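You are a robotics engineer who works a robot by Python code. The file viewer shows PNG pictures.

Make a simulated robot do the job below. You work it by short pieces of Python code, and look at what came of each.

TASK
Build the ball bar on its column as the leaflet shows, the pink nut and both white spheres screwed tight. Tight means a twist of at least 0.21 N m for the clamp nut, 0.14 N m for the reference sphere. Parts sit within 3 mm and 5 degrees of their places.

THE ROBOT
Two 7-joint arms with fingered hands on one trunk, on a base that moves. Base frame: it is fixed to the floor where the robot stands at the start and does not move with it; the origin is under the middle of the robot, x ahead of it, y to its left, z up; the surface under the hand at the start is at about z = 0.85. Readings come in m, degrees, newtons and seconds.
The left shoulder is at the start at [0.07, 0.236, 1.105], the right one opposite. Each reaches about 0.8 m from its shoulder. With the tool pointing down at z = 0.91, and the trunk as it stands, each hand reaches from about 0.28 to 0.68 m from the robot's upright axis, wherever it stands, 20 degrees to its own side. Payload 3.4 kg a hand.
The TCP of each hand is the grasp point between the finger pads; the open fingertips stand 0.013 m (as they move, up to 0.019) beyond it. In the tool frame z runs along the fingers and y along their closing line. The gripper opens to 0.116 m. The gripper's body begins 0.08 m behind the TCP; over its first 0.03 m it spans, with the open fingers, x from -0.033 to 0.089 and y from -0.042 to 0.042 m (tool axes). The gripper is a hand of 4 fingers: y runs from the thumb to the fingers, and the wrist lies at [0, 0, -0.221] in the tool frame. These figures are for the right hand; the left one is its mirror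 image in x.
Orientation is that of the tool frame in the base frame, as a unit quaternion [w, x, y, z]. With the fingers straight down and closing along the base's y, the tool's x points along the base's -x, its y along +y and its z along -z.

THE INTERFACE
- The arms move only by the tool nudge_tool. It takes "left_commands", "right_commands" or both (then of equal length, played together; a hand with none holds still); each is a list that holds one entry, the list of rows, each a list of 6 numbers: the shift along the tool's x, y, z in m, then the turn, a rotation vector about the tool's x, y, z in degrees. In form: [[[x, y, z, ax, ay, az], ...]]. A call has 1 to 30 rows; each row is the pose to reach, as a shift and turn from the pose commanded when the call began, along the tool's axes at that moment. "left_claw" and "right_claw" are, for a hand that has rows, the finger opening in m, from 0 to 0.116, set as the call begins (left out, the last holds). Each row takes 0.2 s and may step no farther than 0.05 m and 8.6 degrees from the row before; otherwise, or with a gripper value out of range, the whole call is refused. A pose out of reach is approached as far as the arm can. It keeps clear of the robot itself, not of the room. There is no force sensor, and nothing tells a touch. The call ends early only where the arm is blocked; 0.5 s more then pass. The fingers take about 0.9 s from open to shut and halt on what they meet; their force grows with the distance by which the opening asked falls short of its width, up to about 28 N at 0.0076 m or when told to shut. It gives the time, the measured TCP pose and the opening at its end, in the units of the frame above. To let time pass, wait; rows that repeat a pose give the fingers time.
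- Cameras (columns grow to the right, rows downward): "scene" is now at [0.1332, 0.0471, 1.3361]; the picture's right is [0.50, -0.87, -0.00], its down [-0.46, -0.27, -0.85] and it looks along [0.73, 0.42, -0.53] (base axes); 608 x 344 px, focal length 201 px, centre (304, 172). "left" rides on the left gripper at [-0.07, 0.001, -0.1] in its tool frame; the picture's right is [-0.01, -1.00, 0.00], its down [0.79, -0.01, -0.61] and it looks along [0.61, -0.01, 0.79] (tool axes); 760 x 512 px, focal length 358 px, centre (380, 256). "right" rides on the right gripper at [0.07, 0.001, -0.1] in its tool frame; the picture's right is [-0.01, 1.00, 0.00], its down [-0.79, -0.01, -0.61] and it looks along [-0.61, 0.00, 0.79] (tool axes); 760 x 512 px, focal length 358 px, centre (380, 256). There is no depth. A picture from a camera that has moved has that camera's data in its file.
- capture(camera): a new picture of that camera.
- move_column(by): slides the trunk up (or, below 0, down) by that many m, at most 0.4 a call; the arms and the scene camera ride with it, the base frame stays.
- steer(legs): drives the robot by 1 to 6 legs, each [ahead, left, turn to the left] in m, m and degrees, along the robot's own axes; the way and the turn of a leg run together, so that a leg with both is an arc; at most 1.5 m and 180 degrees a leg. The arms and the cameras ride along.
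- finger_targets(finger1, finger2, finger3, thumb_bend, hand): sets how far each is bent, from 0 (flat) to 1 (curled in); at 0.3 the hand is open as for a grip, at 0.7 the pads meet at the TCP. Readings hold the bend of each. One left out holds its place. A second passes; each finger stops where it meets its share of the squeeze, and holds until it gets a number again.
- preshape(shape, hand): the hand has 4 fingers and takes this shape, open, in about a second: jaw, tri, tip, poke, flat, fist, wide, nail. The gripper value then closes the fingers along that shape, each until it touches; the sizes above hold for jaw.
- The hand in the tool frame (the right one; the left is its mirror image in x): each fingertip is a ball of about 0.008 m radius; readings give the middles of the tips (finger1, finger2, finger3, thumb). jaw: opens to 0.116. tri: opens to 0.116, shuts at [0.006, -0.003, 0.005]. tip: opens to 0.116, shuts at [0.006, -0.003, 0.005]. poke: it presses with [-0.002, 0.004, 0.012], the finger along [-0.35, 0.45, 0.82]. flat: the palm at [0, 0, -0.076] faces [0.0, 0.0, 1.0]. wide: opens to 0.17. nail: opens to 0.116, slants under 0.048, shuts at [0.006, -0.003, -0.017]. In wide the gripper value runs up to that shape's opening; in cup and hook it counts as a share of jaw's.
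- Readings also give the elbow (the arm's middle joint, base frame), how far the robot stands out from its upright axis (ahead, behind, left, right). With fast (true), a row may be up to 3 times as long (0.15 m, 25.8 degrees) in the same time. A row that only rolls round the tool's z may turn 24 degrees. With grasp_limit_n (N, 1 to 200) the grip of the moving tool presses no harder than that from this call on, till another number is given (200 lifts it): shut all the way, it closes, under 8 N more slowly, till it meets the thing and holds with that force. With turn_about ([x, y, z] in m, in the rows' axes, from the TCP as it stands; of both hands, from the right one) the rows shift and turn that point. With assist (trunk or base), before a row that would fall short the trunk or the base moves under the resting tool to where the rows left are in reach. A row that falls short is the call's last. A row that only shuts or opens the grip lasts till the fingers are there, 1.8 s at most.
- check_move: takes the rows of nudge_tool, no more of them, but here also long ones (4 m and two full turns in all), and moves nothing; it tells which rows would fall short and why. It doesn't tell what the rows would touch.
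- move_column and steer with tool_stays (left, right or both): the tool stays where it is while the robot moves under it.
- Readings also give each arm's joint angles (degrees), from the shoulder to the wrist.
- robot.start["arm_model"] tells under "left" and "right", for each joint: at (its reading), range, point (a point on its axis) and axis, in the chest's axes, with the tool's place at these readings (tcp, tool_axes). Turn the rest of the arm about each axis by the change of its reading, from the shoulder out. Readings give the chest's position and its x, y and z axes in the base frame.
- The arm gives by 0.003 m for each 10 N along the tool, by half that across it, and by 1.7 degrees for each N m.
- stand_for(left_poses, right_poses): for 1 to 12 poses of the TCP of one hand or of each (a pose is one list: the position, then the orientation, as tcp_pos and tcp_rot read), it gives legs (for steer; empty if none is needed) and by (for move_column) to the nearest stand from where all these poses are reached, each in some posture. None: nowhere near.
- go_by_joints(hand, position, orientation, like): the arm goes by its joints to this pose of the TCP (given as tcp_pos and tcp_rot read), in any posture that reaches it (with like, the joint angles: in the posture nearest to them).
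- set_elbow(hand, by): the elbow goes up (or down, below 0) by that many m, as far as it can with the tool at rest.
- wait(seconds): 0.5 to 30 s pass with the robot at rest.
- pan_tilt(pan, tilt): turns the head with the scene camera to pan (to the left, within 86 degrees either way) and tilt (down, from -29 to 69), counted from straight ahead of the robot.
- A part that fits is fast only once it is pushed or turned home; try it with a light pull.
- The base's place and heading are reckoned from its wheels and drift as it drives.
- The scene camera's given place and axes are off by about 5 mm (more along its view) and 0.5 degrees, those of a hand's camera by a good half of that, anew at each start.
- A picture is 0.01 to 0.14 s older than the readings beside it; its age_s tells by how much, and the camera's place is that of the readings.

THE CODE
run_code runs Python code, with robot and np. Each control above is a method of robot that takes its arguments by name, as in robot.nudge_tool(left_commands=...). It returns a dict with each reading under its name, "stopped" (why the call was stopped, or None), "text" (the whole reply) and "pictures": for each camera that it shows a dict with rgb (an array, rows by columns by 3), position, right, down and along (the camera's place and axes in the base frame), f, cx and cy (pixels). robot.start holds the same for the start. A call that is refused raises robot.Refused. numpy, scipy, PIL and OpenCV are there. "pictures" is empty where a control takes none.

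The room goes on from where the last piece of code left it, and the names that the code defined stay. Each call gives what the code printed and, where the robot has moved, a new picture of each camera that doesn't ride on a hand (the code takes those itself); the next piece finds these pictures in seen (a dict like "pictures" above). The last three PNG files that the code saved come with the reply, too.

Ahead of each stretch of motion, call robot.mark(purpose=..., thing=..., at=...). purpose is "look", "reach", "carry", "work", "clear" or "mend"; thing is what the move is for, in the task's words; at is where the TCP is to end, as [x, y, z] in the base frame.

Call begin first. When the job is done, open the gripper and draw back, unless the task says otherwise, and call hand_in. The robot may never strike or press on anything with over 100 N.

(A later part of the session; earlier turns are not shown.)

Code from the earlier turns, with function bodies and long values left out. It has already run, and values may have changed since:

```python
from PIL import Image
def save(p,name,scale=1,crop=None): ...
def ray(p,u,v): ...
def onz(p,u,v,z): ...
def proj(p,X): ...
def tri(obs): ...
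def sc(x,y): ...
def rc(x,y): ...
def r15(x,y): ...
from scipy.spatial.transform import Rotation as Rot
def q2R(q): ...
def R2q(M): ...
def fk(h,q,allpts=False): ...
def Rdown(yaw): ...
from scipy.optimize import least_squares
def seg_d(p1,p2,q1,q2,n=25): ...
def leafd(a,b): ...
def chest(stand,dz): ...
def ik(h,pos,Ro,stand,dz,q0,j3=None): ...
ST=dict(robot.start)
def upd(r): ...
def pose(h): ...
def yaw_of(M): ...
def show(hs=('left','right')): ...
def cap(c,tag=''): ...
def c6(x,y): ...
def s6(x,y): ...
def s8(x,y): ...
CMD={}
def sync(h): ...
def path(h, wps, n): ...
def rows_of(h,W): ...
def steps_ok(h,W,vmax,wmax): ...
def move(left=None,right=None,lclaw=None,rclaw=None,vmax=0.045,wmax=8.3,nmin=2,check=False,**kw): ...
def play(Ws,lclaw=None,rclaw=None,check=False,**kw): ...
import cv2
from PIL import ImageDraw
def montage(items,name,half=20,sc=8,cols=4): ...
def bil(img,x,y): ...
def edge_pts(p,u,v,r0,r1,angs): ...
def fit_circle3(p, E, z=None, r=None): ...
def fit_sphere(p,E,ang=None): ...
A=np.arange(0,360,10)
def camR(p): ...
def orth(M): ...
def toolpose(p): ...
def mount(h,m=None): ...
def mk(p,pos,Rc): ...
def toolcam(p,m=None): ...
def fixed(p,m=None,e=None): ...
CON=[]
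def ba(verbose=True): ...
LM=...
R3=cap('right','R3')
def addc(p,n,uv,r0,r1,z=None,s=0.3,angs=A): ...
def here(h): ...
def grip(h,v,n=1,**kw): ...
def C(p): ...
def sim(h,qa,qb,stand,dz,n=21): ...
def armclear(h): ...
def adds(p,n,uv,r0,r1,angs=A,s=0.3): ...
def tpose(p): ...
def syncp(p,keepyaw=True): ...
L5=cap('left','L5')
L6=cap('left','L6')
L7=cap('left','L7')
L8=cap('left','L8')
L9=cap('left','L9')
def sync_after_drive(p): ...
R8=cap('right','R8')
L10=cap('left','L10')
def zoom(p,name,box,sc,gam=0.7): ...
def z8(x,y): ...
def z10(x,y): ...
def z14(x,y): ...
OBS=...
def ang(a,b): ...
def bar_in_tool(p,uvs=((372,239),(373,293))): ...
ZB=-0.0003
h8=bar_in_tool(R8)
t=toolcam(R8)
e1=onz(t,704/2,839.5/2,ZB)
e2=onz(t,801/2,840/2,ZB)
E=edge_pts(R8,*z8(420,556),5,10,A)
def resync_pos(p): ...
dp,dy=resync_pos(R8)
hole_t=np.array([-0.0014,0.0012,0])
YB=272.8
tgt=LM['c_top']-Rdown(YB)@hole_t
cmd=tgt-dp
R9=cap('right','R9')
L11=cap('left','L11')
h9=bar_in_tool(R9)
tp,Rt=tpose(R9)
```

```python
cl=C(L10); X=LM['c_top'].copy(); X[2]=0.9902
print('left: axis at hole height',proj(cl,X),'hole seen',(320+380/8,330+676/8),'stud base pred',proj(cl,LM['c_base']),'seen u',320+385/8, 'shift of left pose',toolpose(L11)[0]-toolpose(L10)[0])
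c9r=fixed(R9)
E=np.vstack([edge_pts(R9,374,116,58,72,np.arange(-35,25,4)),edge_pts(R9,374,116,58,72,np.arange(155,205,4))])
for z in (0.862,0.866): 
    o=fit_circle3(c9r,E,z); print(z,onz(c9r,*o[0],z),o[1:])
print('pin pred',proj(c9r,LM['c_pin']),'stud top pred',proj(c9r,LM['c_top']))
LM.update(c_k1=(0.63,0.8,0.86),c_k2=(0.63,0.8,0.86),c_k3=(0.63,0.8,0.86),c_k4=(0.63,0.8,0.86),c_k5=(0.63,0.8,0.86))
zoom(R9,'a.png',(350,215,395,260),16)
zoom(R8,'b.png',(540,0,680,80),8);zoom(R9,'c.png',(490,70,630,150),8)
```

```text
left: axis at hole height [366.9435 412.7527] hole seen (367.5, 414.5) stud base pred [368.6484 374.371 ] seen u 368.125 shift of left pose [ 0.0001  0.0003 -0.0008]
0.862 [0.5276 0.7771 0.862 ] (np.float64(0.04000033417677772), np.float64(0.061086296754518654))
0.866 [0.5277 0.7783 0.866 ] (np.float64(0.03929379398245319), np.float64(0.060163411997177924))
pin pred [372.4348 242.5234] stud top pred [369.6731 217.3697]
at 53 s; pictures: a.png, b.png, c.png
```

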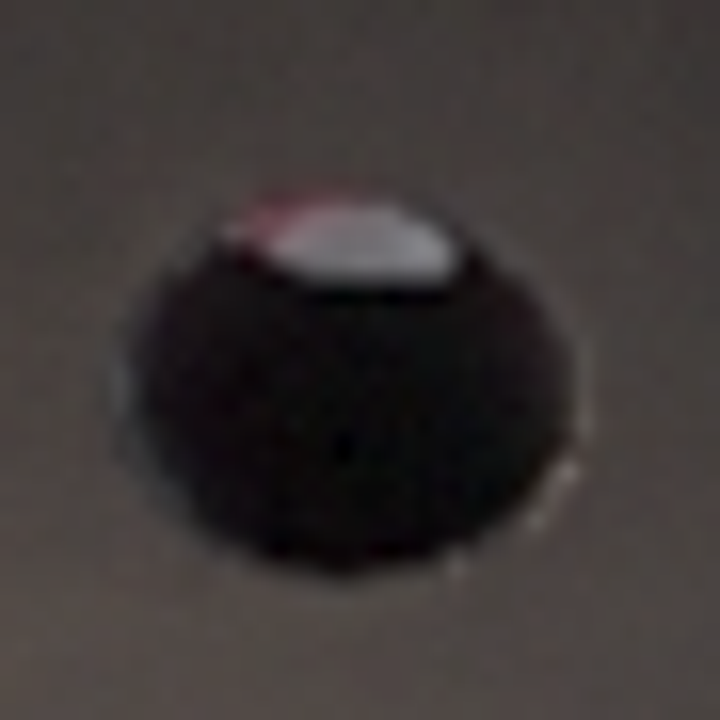

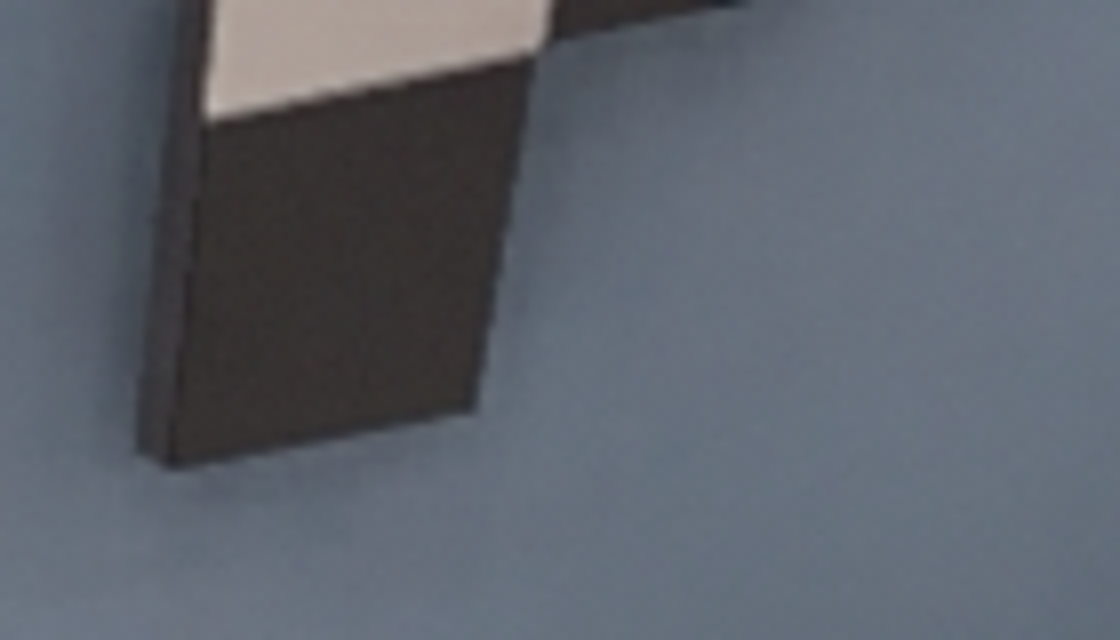

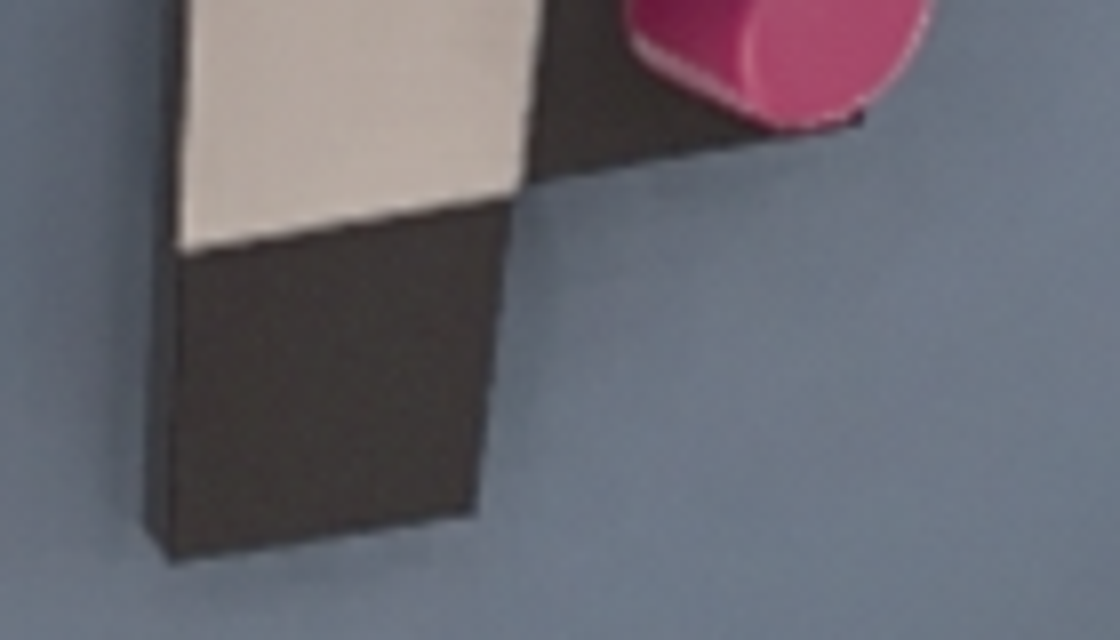

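```python
r=move(right=[here('right')+[-0.001,0,-0.003,0],here('right')+[-0.001,0,-0.011,0]],vmax=0.003); show(['right'])
R10=cap('right','R10'); tp,Rt=tpose(R10); print(tp,Rt[:,2],tp+Rt@h9[0]-LM['c_top'],ST['right_fingertips'])
zoom(R10,'a.png',(300,150,450,450),4)
```

```text
right [0.5272 0.7792 0.9806] yaw -87.2 z [ 0.  0. -1.] gap 0.022 q [85.2, 23.4, -113.4, 92.5, -96.2, 64.9, -111.7] elb [0.4047, 0.5287, 1.3324]
base [0.0769, 0.8496, -0.3] chest [0.0838, 0.8525, 1.366] t 54.1
[0.5267 0.7792 0.9798] [-0.0008  0.0004 -1.    ] [0.0004 0.0004 0.0045] [[0.0189, 0.0196, 0.0029], [-0.0189, 0.0181, 0.0025], [-0.0187, -0.0165, 0.0041], [0.0193, -0.0168, 0.0044]]
at 54 s; pictures: scene, a.png
```

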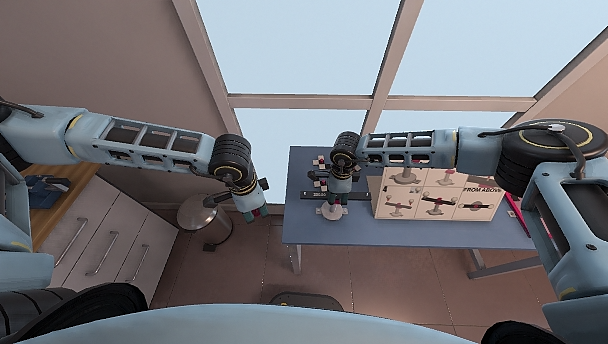

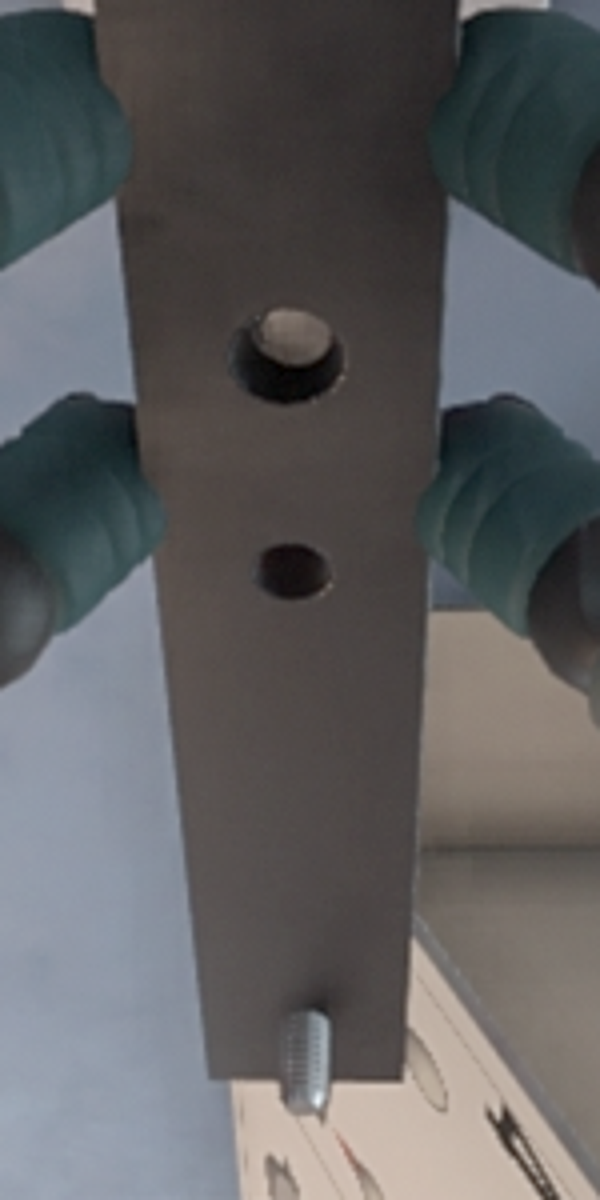

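```python
r=move(right=[here('right')+[0.0003,-0.0002,-0.0205,0]],vmax=0.004); show(['right'])
R11=cap('right','R11'); tp,Rt=tpose(R11); print(tp,Rt[:,2],ST['right_fingertips'])
L12=cap('left','L12')
zoom(R11,'a.png',(280,100,470,450),4); zoom(L12,'b.png',(320,310,460,440),8)
```

```text
right [0.526  0.7787 0.9618] yaw -87.2 z [ 0.  0. -1.] gap 0.022 q [83.0, 22.3, -114.2, 90.1, -97.4, 63.3, -112.2] elb [0.4062, 0.5368, 1.3208]
base [0.0769, 0.8496, -0.3] chest [0.0834, 0.8523, 1.3662] t 55.6
[0.5258 0.7777 0.9611] [-0.0007  0.0002 -1.    ] [[0.0189, 0.0196, 0.0029], [-0.019, 0.0195, 0.003], [-0.0188, -0.016, 0.0043], [0.0183, -0.0155, 0.0043]]
at 56 s; pictures: scene, a.png, b.png
```

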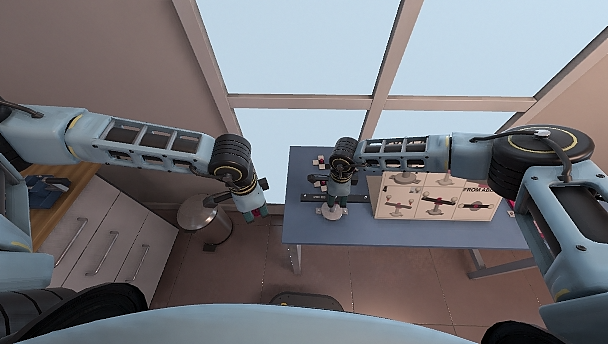

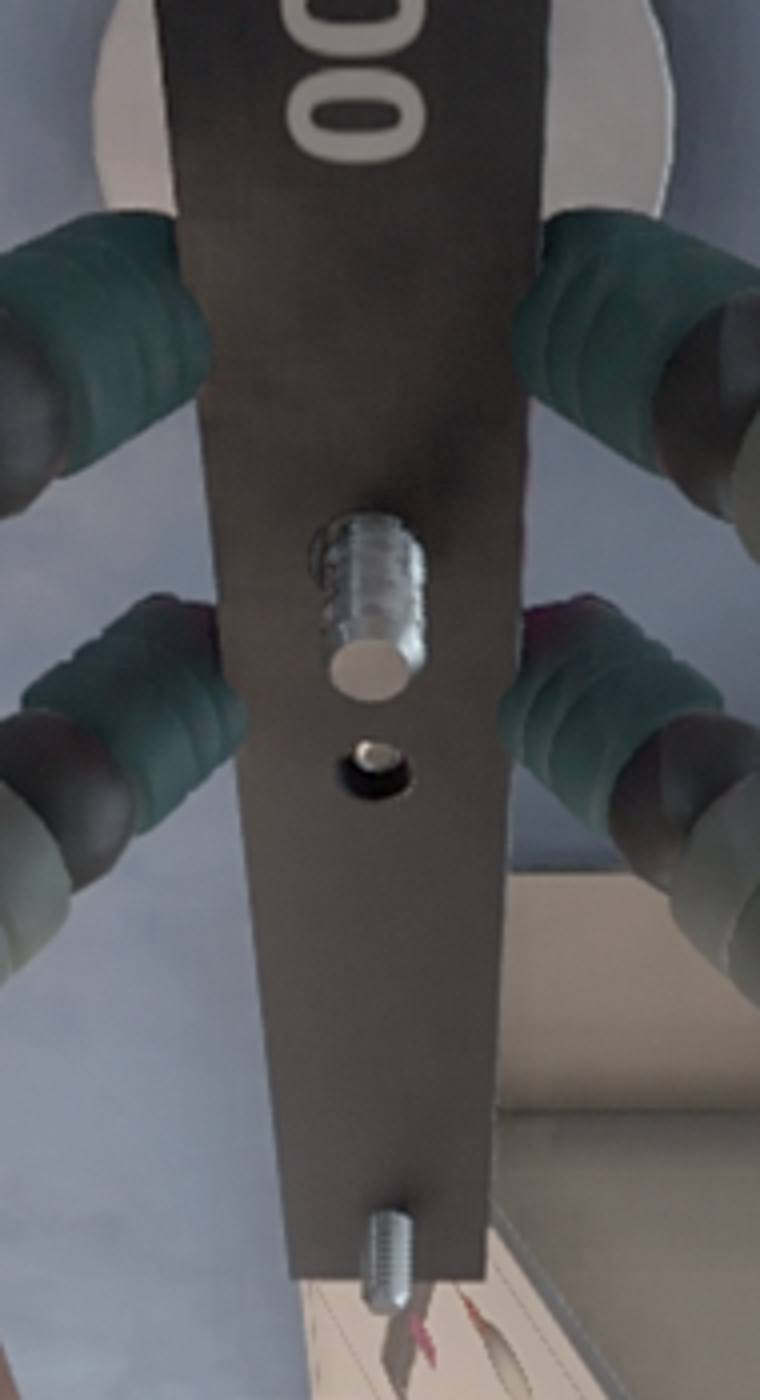

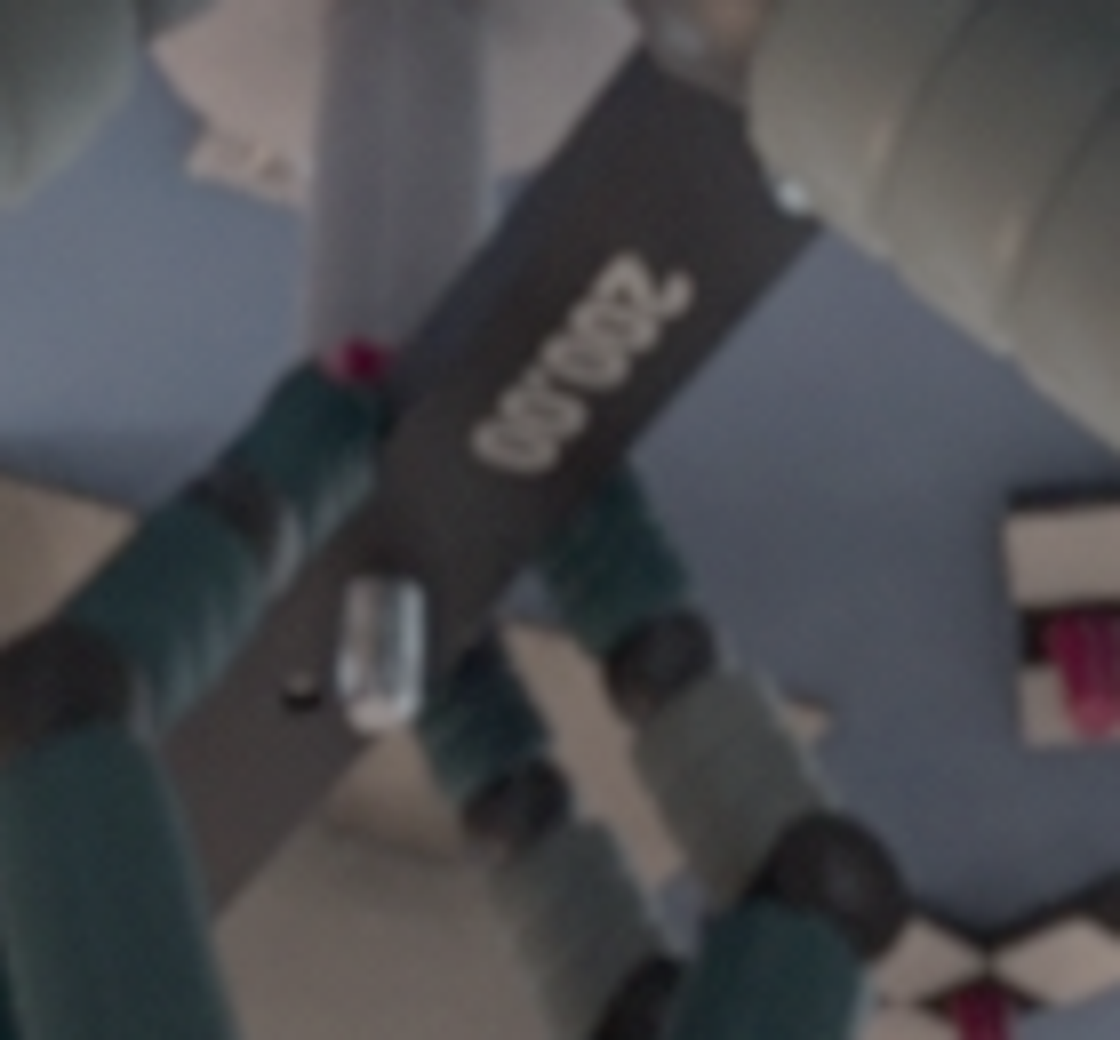

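```python
robot.mark(purpose='clear',thing='bar',at=[0.45,0.55,1.08])
r=grip('right',0.042); show(['right'])
R12=cap('right','R12'); zoom(R12,'a.png',(280,100,470,450),4)
c=fixed(R12)
E=edge_pts(R12,372.5,268,5,13,np.r_[-20:200:8]); o=fit_circle3(c,E,LM['c_top'][2]); print(o,proj(c,LM['c_top']))
zoom(L12,'b.png',(320,185,430,280),10)
t=toolcam(L12); E=edge_pts(L12,372,234,8,19,A); o=fit_circle3(t,E,-0.001); print(o)
for z in (0.001,0,-0.001,-0.002,-0.003): print(onz(t,*o[0],z))
```

```text
right [0.526  0.7811 0.9581] yaw -87.2 z [ 0.  0. -1.] gap 0.0422 q [82.7, 22.1, -114.3, 89.8, -97.6, 63.1, -112.2] elb [0.4076, 0.5358, 1.3222]
base [0.0769, 0.8496, -0.3] chest [0.0833, 0.8526, 1.366] t 56.7
(array([372.9783, 272.5137]), np.float64(0.002770061144415298), np.float64(0.2898775279152168)) [371.4614 276.3457]
(array([372.3868, 234.6143]), np.float64(0.004195924767397765), np.float64(0.16272783875600008))
[0.0027 0.0025 0.001 ]
[0.002  0.0025 0.    ]
[ 0.0013  0.0025 -0.001 ]
[ 0.0006  0.0025 -0.002 ]
[-0.0001  0.0024 -0.003 ]
at 57 s; pictures: scene, a.png, b.png
```

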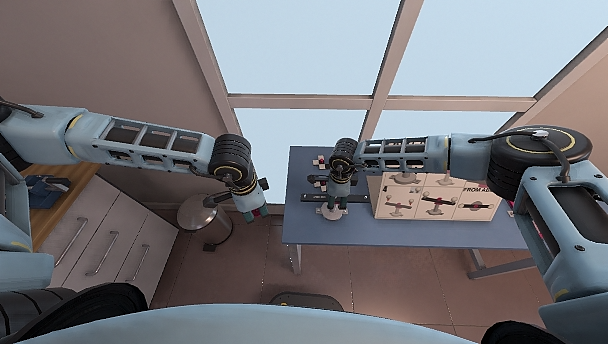

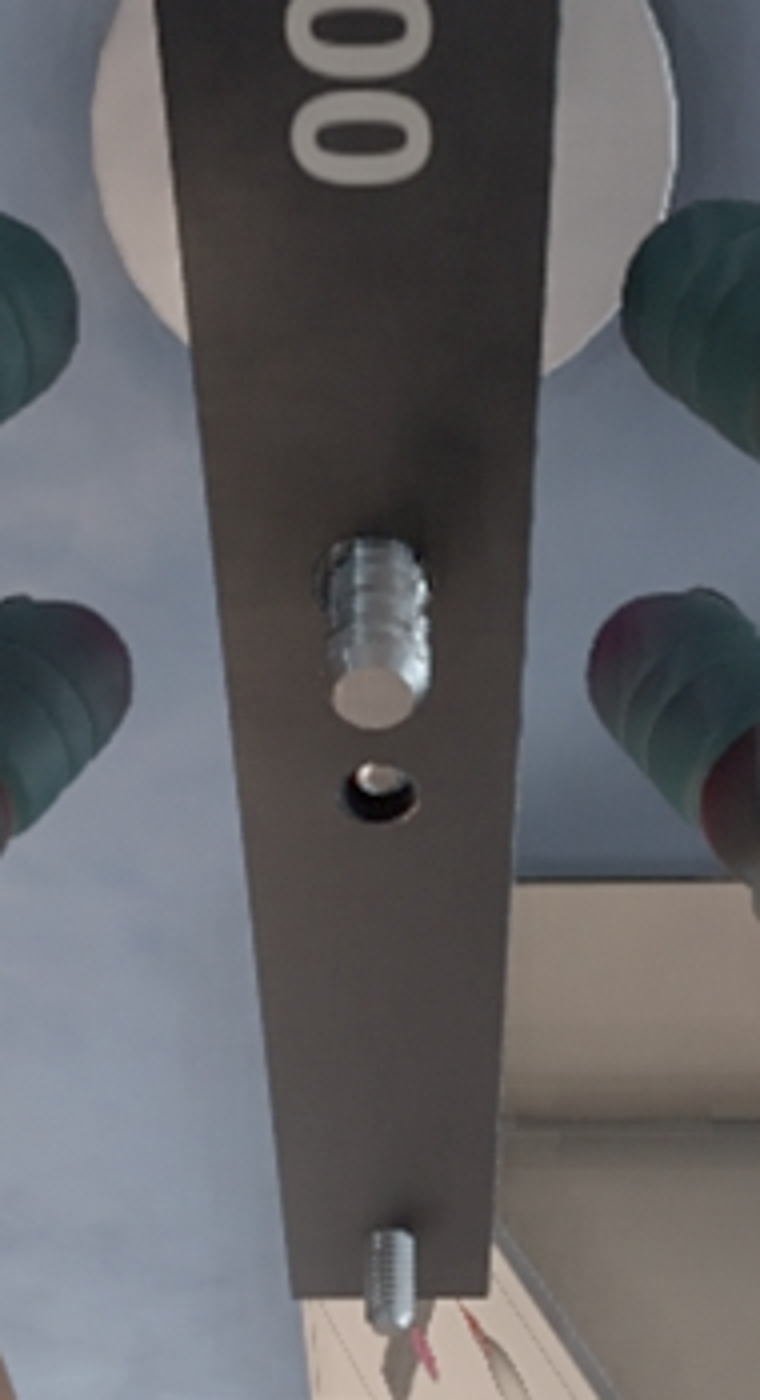

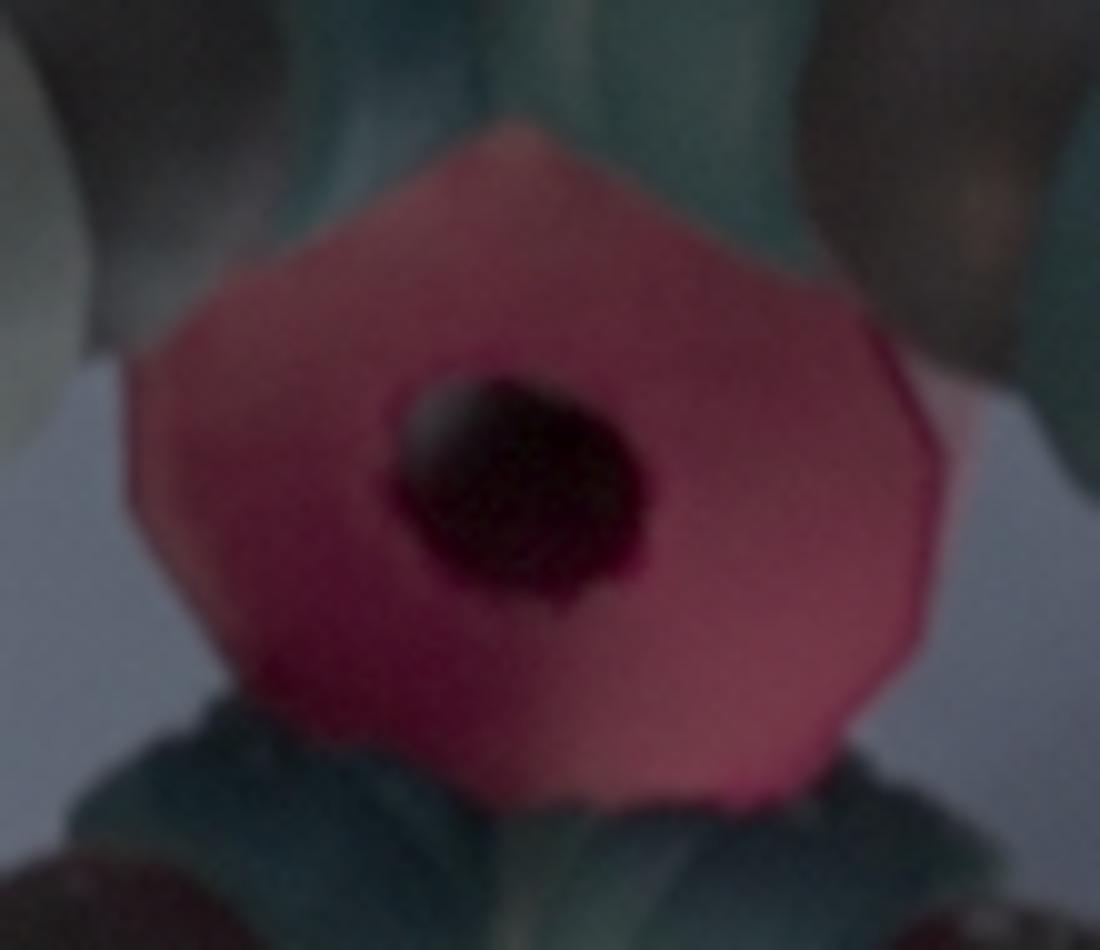

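```python
def tile(ps,box,sc,name,gam=0.6,cols=3):
    ims=[]
    for p in ps:
        a=np.asarray(Image.fromarray(p['rgb']).crop(box)).astype(float); a=(255*(a/255)**gam).astype(np.uint8)
        im=Image.fromarray(a).resize((a.shape[1]*sc,a.shape[0]*sc),Image.BICUBIC); ImageDraw.Draw(im).text((3,3),p.get('tag',''),fill=(255,255,0)); ims.append(im)
    w,h=ims[0].size; M=Image.new('RGB',(w*min(cols,len(ims)),h*((len(ims)+cols-1)//cols)))
    for i,t in enumerate(ims): M.paste(t,((i%cols)*w,(i//cols)*h))
    M.save(name)
L13=cap('left','L13')
tile([L5,L6,L7,L8,L9,L13],(320,180,430,280),5,'a.png')
def avgcap(c,n=8,tag=''):
    ps=[robot.capture(camera=c)['pictures'][c] for _ in range(n)]
    p=dict(ps[0]); p['rgb']=np.mean([q['rgb'] for q in ps],axis=0).round().astype(np.uint8); p['cam']=c;p['tag']=tag
    if c!='scene': p['tcp'],p['R']=pose(c)
    print('frames differ',np.abs(ps[0]['rgb'].astype(int)-ps[-1]['rgb']).mean()); return p
S3=avgcap('scene',3); zoom(S3,'b.png',(225,185,285,230),16)
print(ST['left_fingertips'],ST['left_bend'])
```

```text
frames differ 0.8450377396980824
[[-0.0194, 0.0051, 0.0042], [0.0187, 0.0051, 0.004], [0.019, 0.0, 0.0015], [-0.019, -0.0008, 0.0002]] [0.71, 0.72, 0.74, 0.74]
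at 57 s; pictures: a.png, b.png
```

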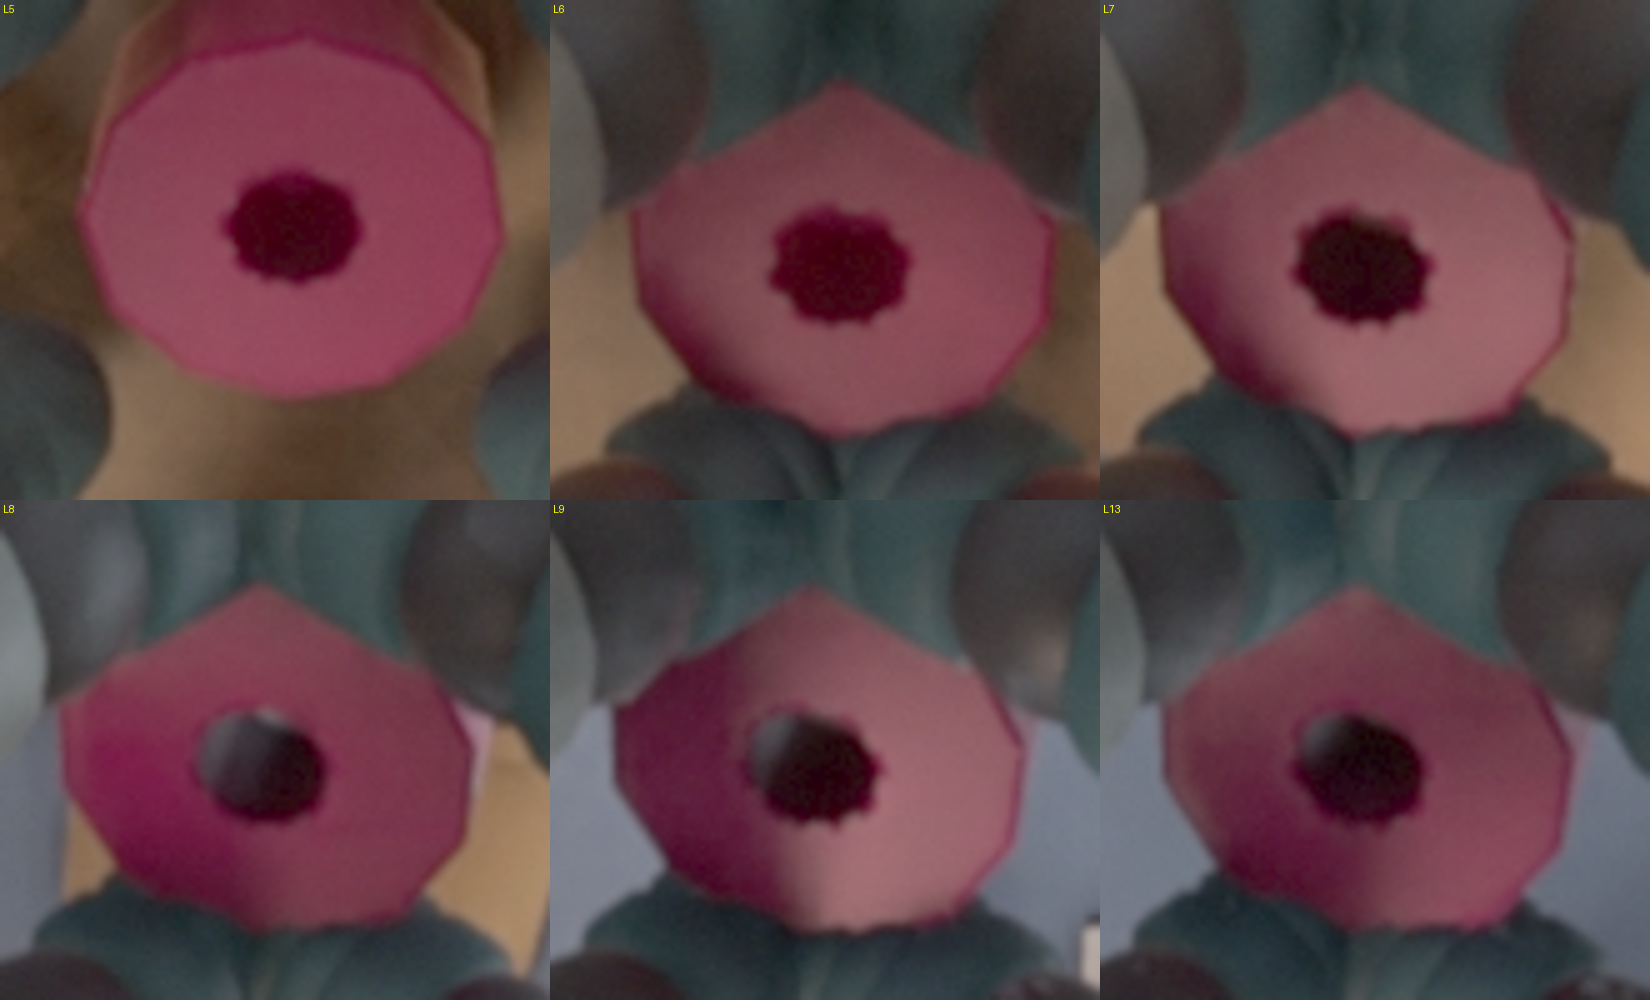

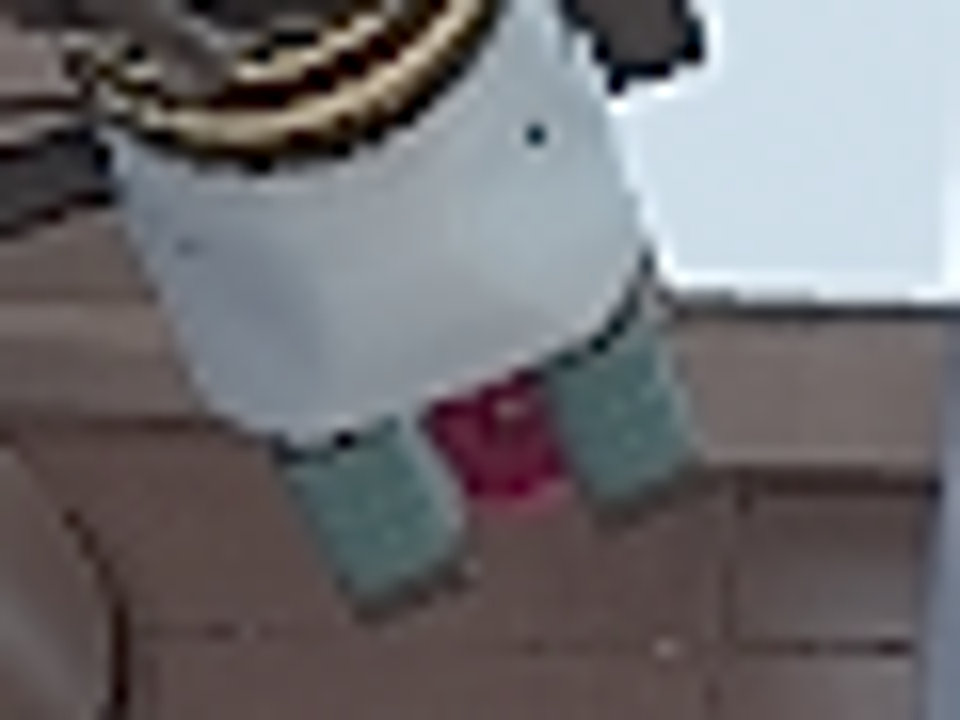

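```python
def avgcap(c,n=8,tag=''):
    ps=[robot.capture(camera=c)['pictures'][c] for _ in range(n)]
    p=dict(ps[0]); p['rgbf']=np.mean([q['rgb'] for q in ps],axis=0); p['rgb']=p['rgbf'].round().astype(np.uint8); p['cam']=c;p['tag']=tag
    if c!='scene': p['tcp'],p['R']=pose(c)
    return p
L13=avgcap('left',10,'L13')
RN=0.0142;HN=0.0126
def nut_model(x,H=HN):
    Rn=Rot.from_rotvec(np.radians([x[3],x[4],0])).as_matrix(); a=np.radians(x[5]+np.arange(12)*30)
    ring=np.c_[RN*np.cos(a),RN*np.sin(a),np.zeros(12)]
    return x[:3]/1000+ring@Rn.T, x[:3]/1000+(ring+[0,0,H])@Rn.T, Rn
def draw_nut(p,x,name,box=(320,185,430,280),sc=10):
    t=toolcam(p); top,bot,Rn=nut_model(x)
    a=np.asarray(Image.fromarray(p['rgb']).crop(box)).astype(float); a=(255*(a/255)**0.55).astype(np.uint8)
    im=Image.fromarray(a).resize((a.shape[1]*sc,a.shape[0]*sc),Image.BICUBIC); d=ImageDraw.Draw(im)
    f=lambda X:tuple((proj(t,X)-box[:2])*sc)
    for k in range(12):
        d.line([f(top[k]),f(top[(k+1)%12])],fill=(0,255,0)); d.line([f(bot[k]),f(bot[(k+1)%12])],fill=(0,150,255))
    aa=np.radians(np.arange(0,361,15)); d.line([f(x[:3]/1000+Rn@[0.00435*np.cos(q),0.00435*np.sin(q),0]) for q in aa],fill=(255,255,0))
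    im.save(name)
def pt_poly(P2,q):
    A_=P2;B_=np.roll(P2,-1,0);d=B_-A_;tt=np.clip(((q-A_)*d).sum(1)/(d*d).sum(1),0,1)
    return np.linalg.norm(A_+tt[:,None]*d-q,axis=1).min()
zz=lambda x,y:np.array([320+x/10,185+y/10])
cor=[zz(125,505),zz(947,465),zz(923,645)]
edges=[zz(123,400),zz(123,450),zz(165,575),zz(215,650),zz(890,345),zz(920,405),zz(880,697),zz(850,733),zz(690,818),zz(760,812)]
side=[zz(980,420),zz(962,485),zz(945,550)]
def fnut(x):
    t=toolcam(L13); top,bot,Rn=nut_model(x); T=np.array([proj(t,X) for X in top]);B=np.array([proj(t,X) for X in bot])
    res=[]
    for c in cor: res+=list((T[np.argmin(np.linalg.norm(T-c,axis=1))]-c)/0.6)
    res+=[pt_poly(T,e)/0.5 for e in edges]
    hull=cv2.convexHull(np.vstack([T,B]).astype(np.float32))[:,0]
    res+=[pt_poly(hull.astype(float),e)/0.6 for e in side]
    res+=list((proj(t,x[:3]/1000)-zz(522,490))/0.7)+[x[0]/0.7,x[4]/3]
    return res
best=None
for rx in (-14,14):
  for rz in (0,10,20):
    s=least_squares(fnut,[0,2.5,-3,rx,0,rz],diff_step=None,x_scale=1,jac='3-point' if 0 else lambda x:np.array([(np.array(fnut(x+0.02*e))-np.array(fnut(x-0.02*e)))/0.04 for e in np.eye(6)]).T)
    print(np.round(s.x,1),round(2*s.cost,1))
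    if best is None or s.cost<best.cost: best=s
NX=best.x; draw_nut(L13,NX,'a.png')
```

```text
[  1.    2.6  -0.9  12.5   2.8 -12.6] 18.4
[  1.    2.6  -0.9  12.5   2.8 -12.6] 18.4
[ 3.5  2.1  0.1  6.4 -5.4  9. ] 297.1
[ 3.5  2.1  0.1  6.4 -5.4  9. ] 297.1
[ 1.   2.6 -0.9 12.5  2.8 17.4] 18.4
[ 1.   2.6 -0.9 12.5  2.8 17.4] 18.4
at 57 s; pictures: a.png
```

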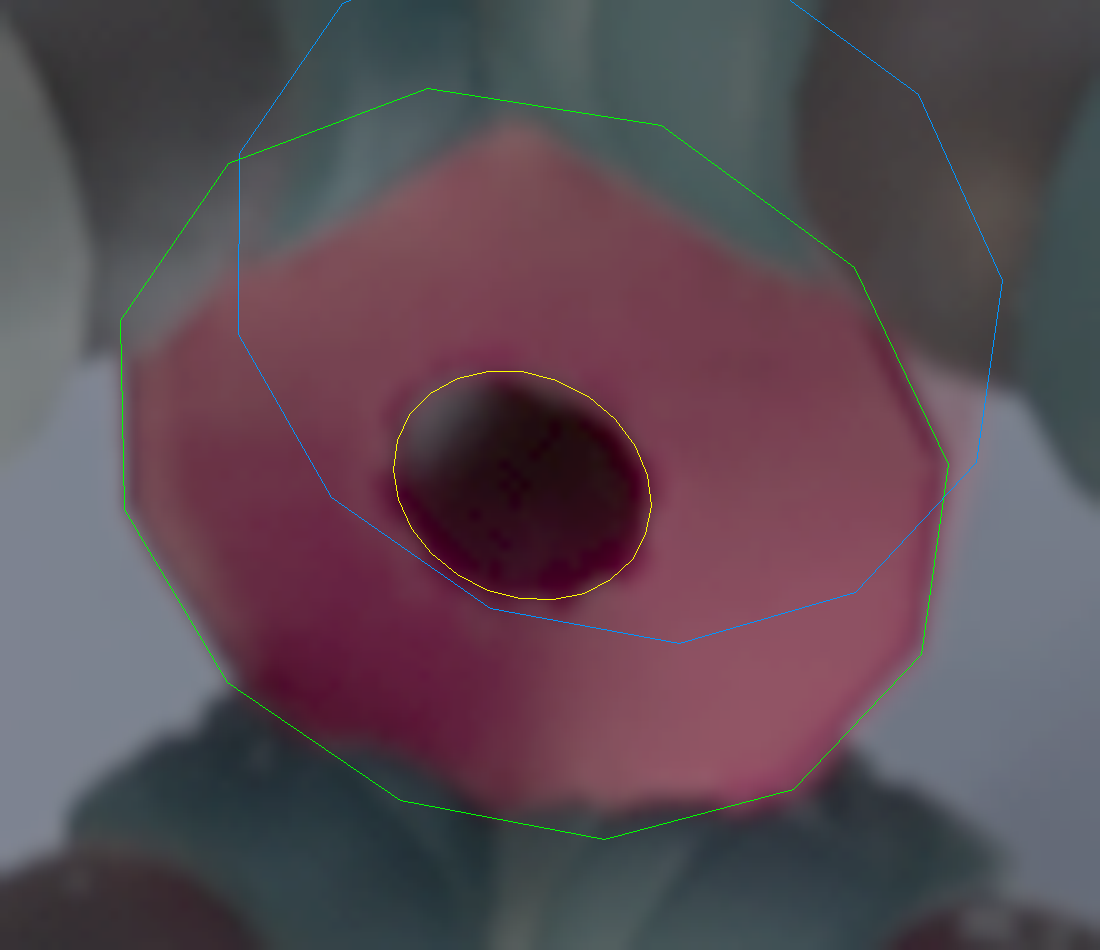

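```python
dpL,dyL=resync_pos(L13)
CMD['left']['p']=CMD['left']['p']+dpL
Wr=path('right',[(0.526,0.772,1.015,272.8),(0.46,0.52,1.08,272.8)],12)
Wl=path('left',[(0.5276,0.7774,1.07,180)],12)
Wr=np.vstack([Wr,[Wr[-1]]*4]); Wl=np.vstack([[here('left')]*4,Wl])
print(np.round(np.linalg.norm((Wr-Wl)[:,:2],axis=1),2),steps_ok('right',Wr,0.049,8.5),steps_ok('left',Wl,0.049,8.5))
play({'left':Wl,'right':Wr},check=True)
robot.mark(purpose='carry',thing='pink nut',at=[0.5276,0.7774,0.985])
r=play({'left':Wl,'right':Wr}); show(); print([l for l in r['text'].split('\n') if 'allow' in l],ST['left_fingertips'],ST['left_bend'])
L14=avgcap('left',6,'L14'); save(L14,'l.png',2); draw_nut(L14,NX,'a.png')
```

```text
offset left [-0.0976  1.1363 -0.4495] -0.10231724849467128 [-0.0004 -0.0051 -1.    ]
[0.25 0.25 0.25 0.26 0.27 0.27 0.28 0.29 0.3  0.33 0.34 0.32 0.3  0.28 0.27 0.27] True True
16 rows: every row is in reach
left fingertips at the last pose, as now bent (base frame): [[0.509, 0.771, 1.068], [0.547, 0.771, 1.068], [0.547, 0.777, 1.071], [0.508, 0.776, 1.071]]
right fingertips at the last pose, as now bent (base frame): [[0.488, 0.542, 1.076], [0.49, 0.504, 1.076], [0.432, 0.502, 1.077], [0.43, 0.539, 1.077]]
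left [0.5278 0.7759 1.073 ] yaw 179.9 z [ 0.004 -0.002 -1.   ] gap 0.0002 q [90.9, 0.1, -104.5, 76.1, -85.8, 75.8, 165.7] elb [0.4258, 1.0579, 1.3624]
right [0.4617 0.5208 1.0798] yaw -87.2 z [-0.0014  0.0014 -1.    ] gap 0.0422 q [100.4, 80.6, -113.8, 122.1, -96.0, 77.5, -141.4] elb [0.22, 0.349, 1.3673]
base [0.0769, 0.8496, -0.3] chest [0.0816, 0.8493, 1.369] t 61.2
["left joints allow a turn about the tool's z of: [330.0, -10.0]", "right joints allow a turn about the tool's z of: [310.0, -30.0]"] [[-0.0194, 0.0051, 0.0042], [0.0187, 0.0051, 0.004], [0.0193, -0.0005, 0.0017], [-0.019, -0.0008, 0.0002]] [0.71, 0.72, 0.74, 0.74]
at 61 s; pictures: scene, l.png, a.png
```

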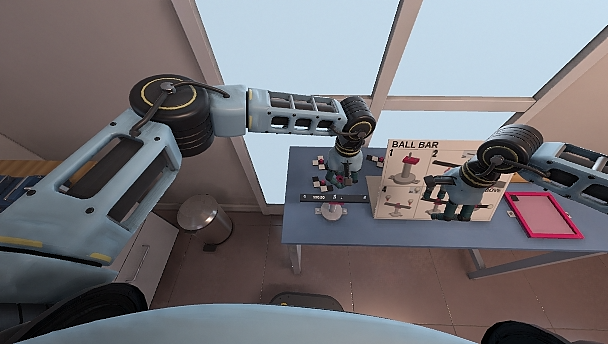

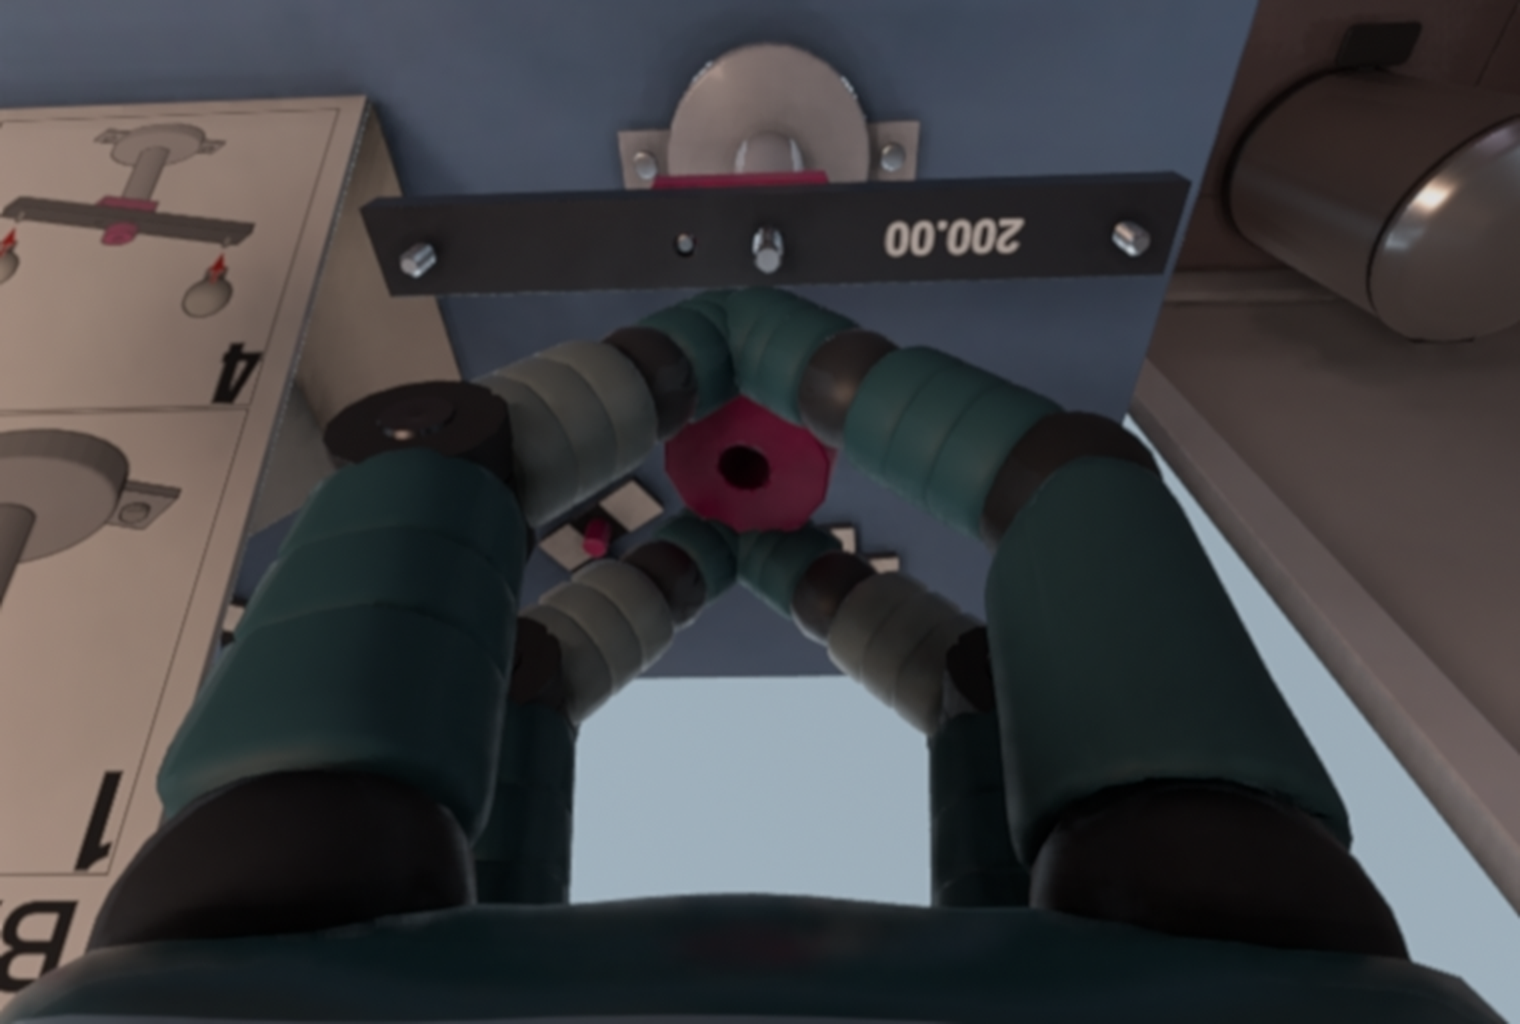

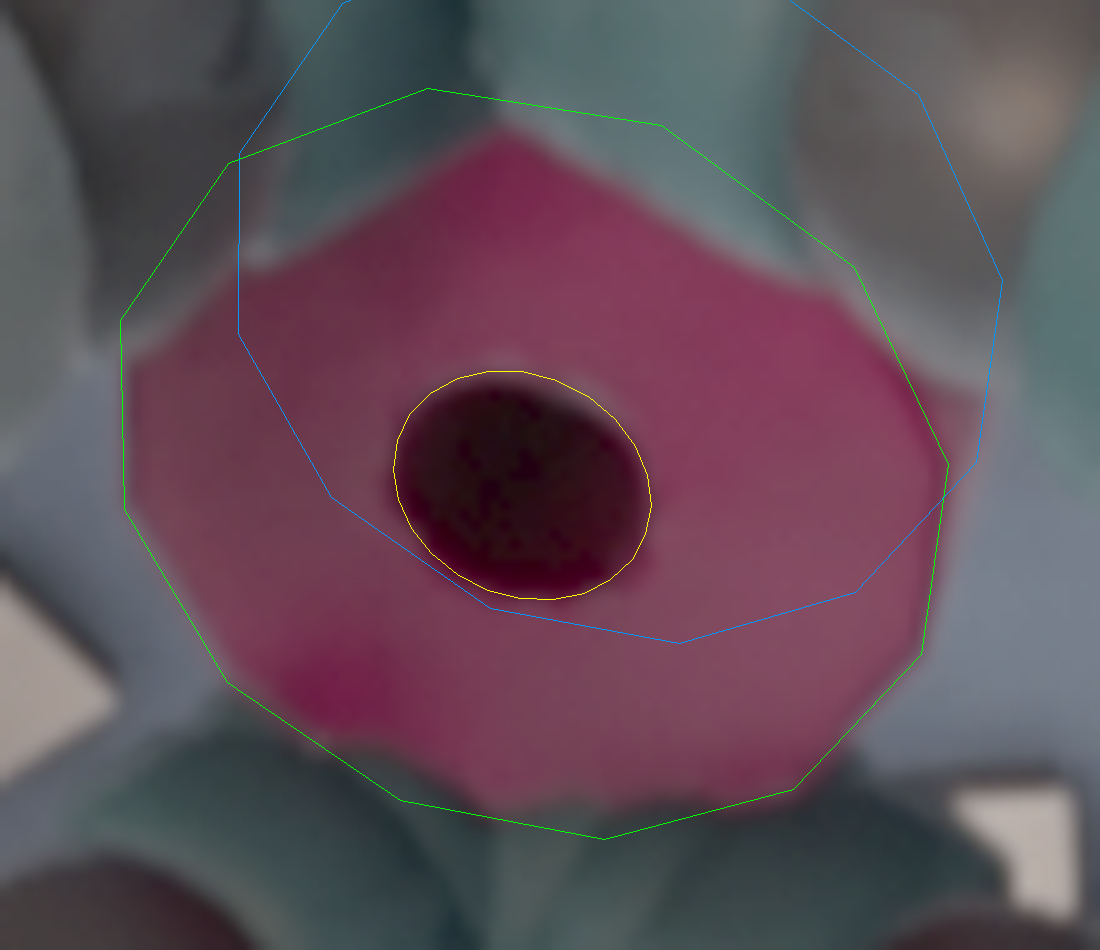

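```python
zoom(L14,'a.png',(330,100,410,150),14); zoom(L14,'b.png',(170,90,250,160),12); zoom(L14,'c.png',(530,80,610,150),12)
print(proj(fixed(L14),LM['c_top']),proj(fixed(L14),LM['c_pin']))
```

```text
[382.5276 128.3701] [341.6714 119.4144]
at 61 s; pictures: a.png, b.png, c.png
```

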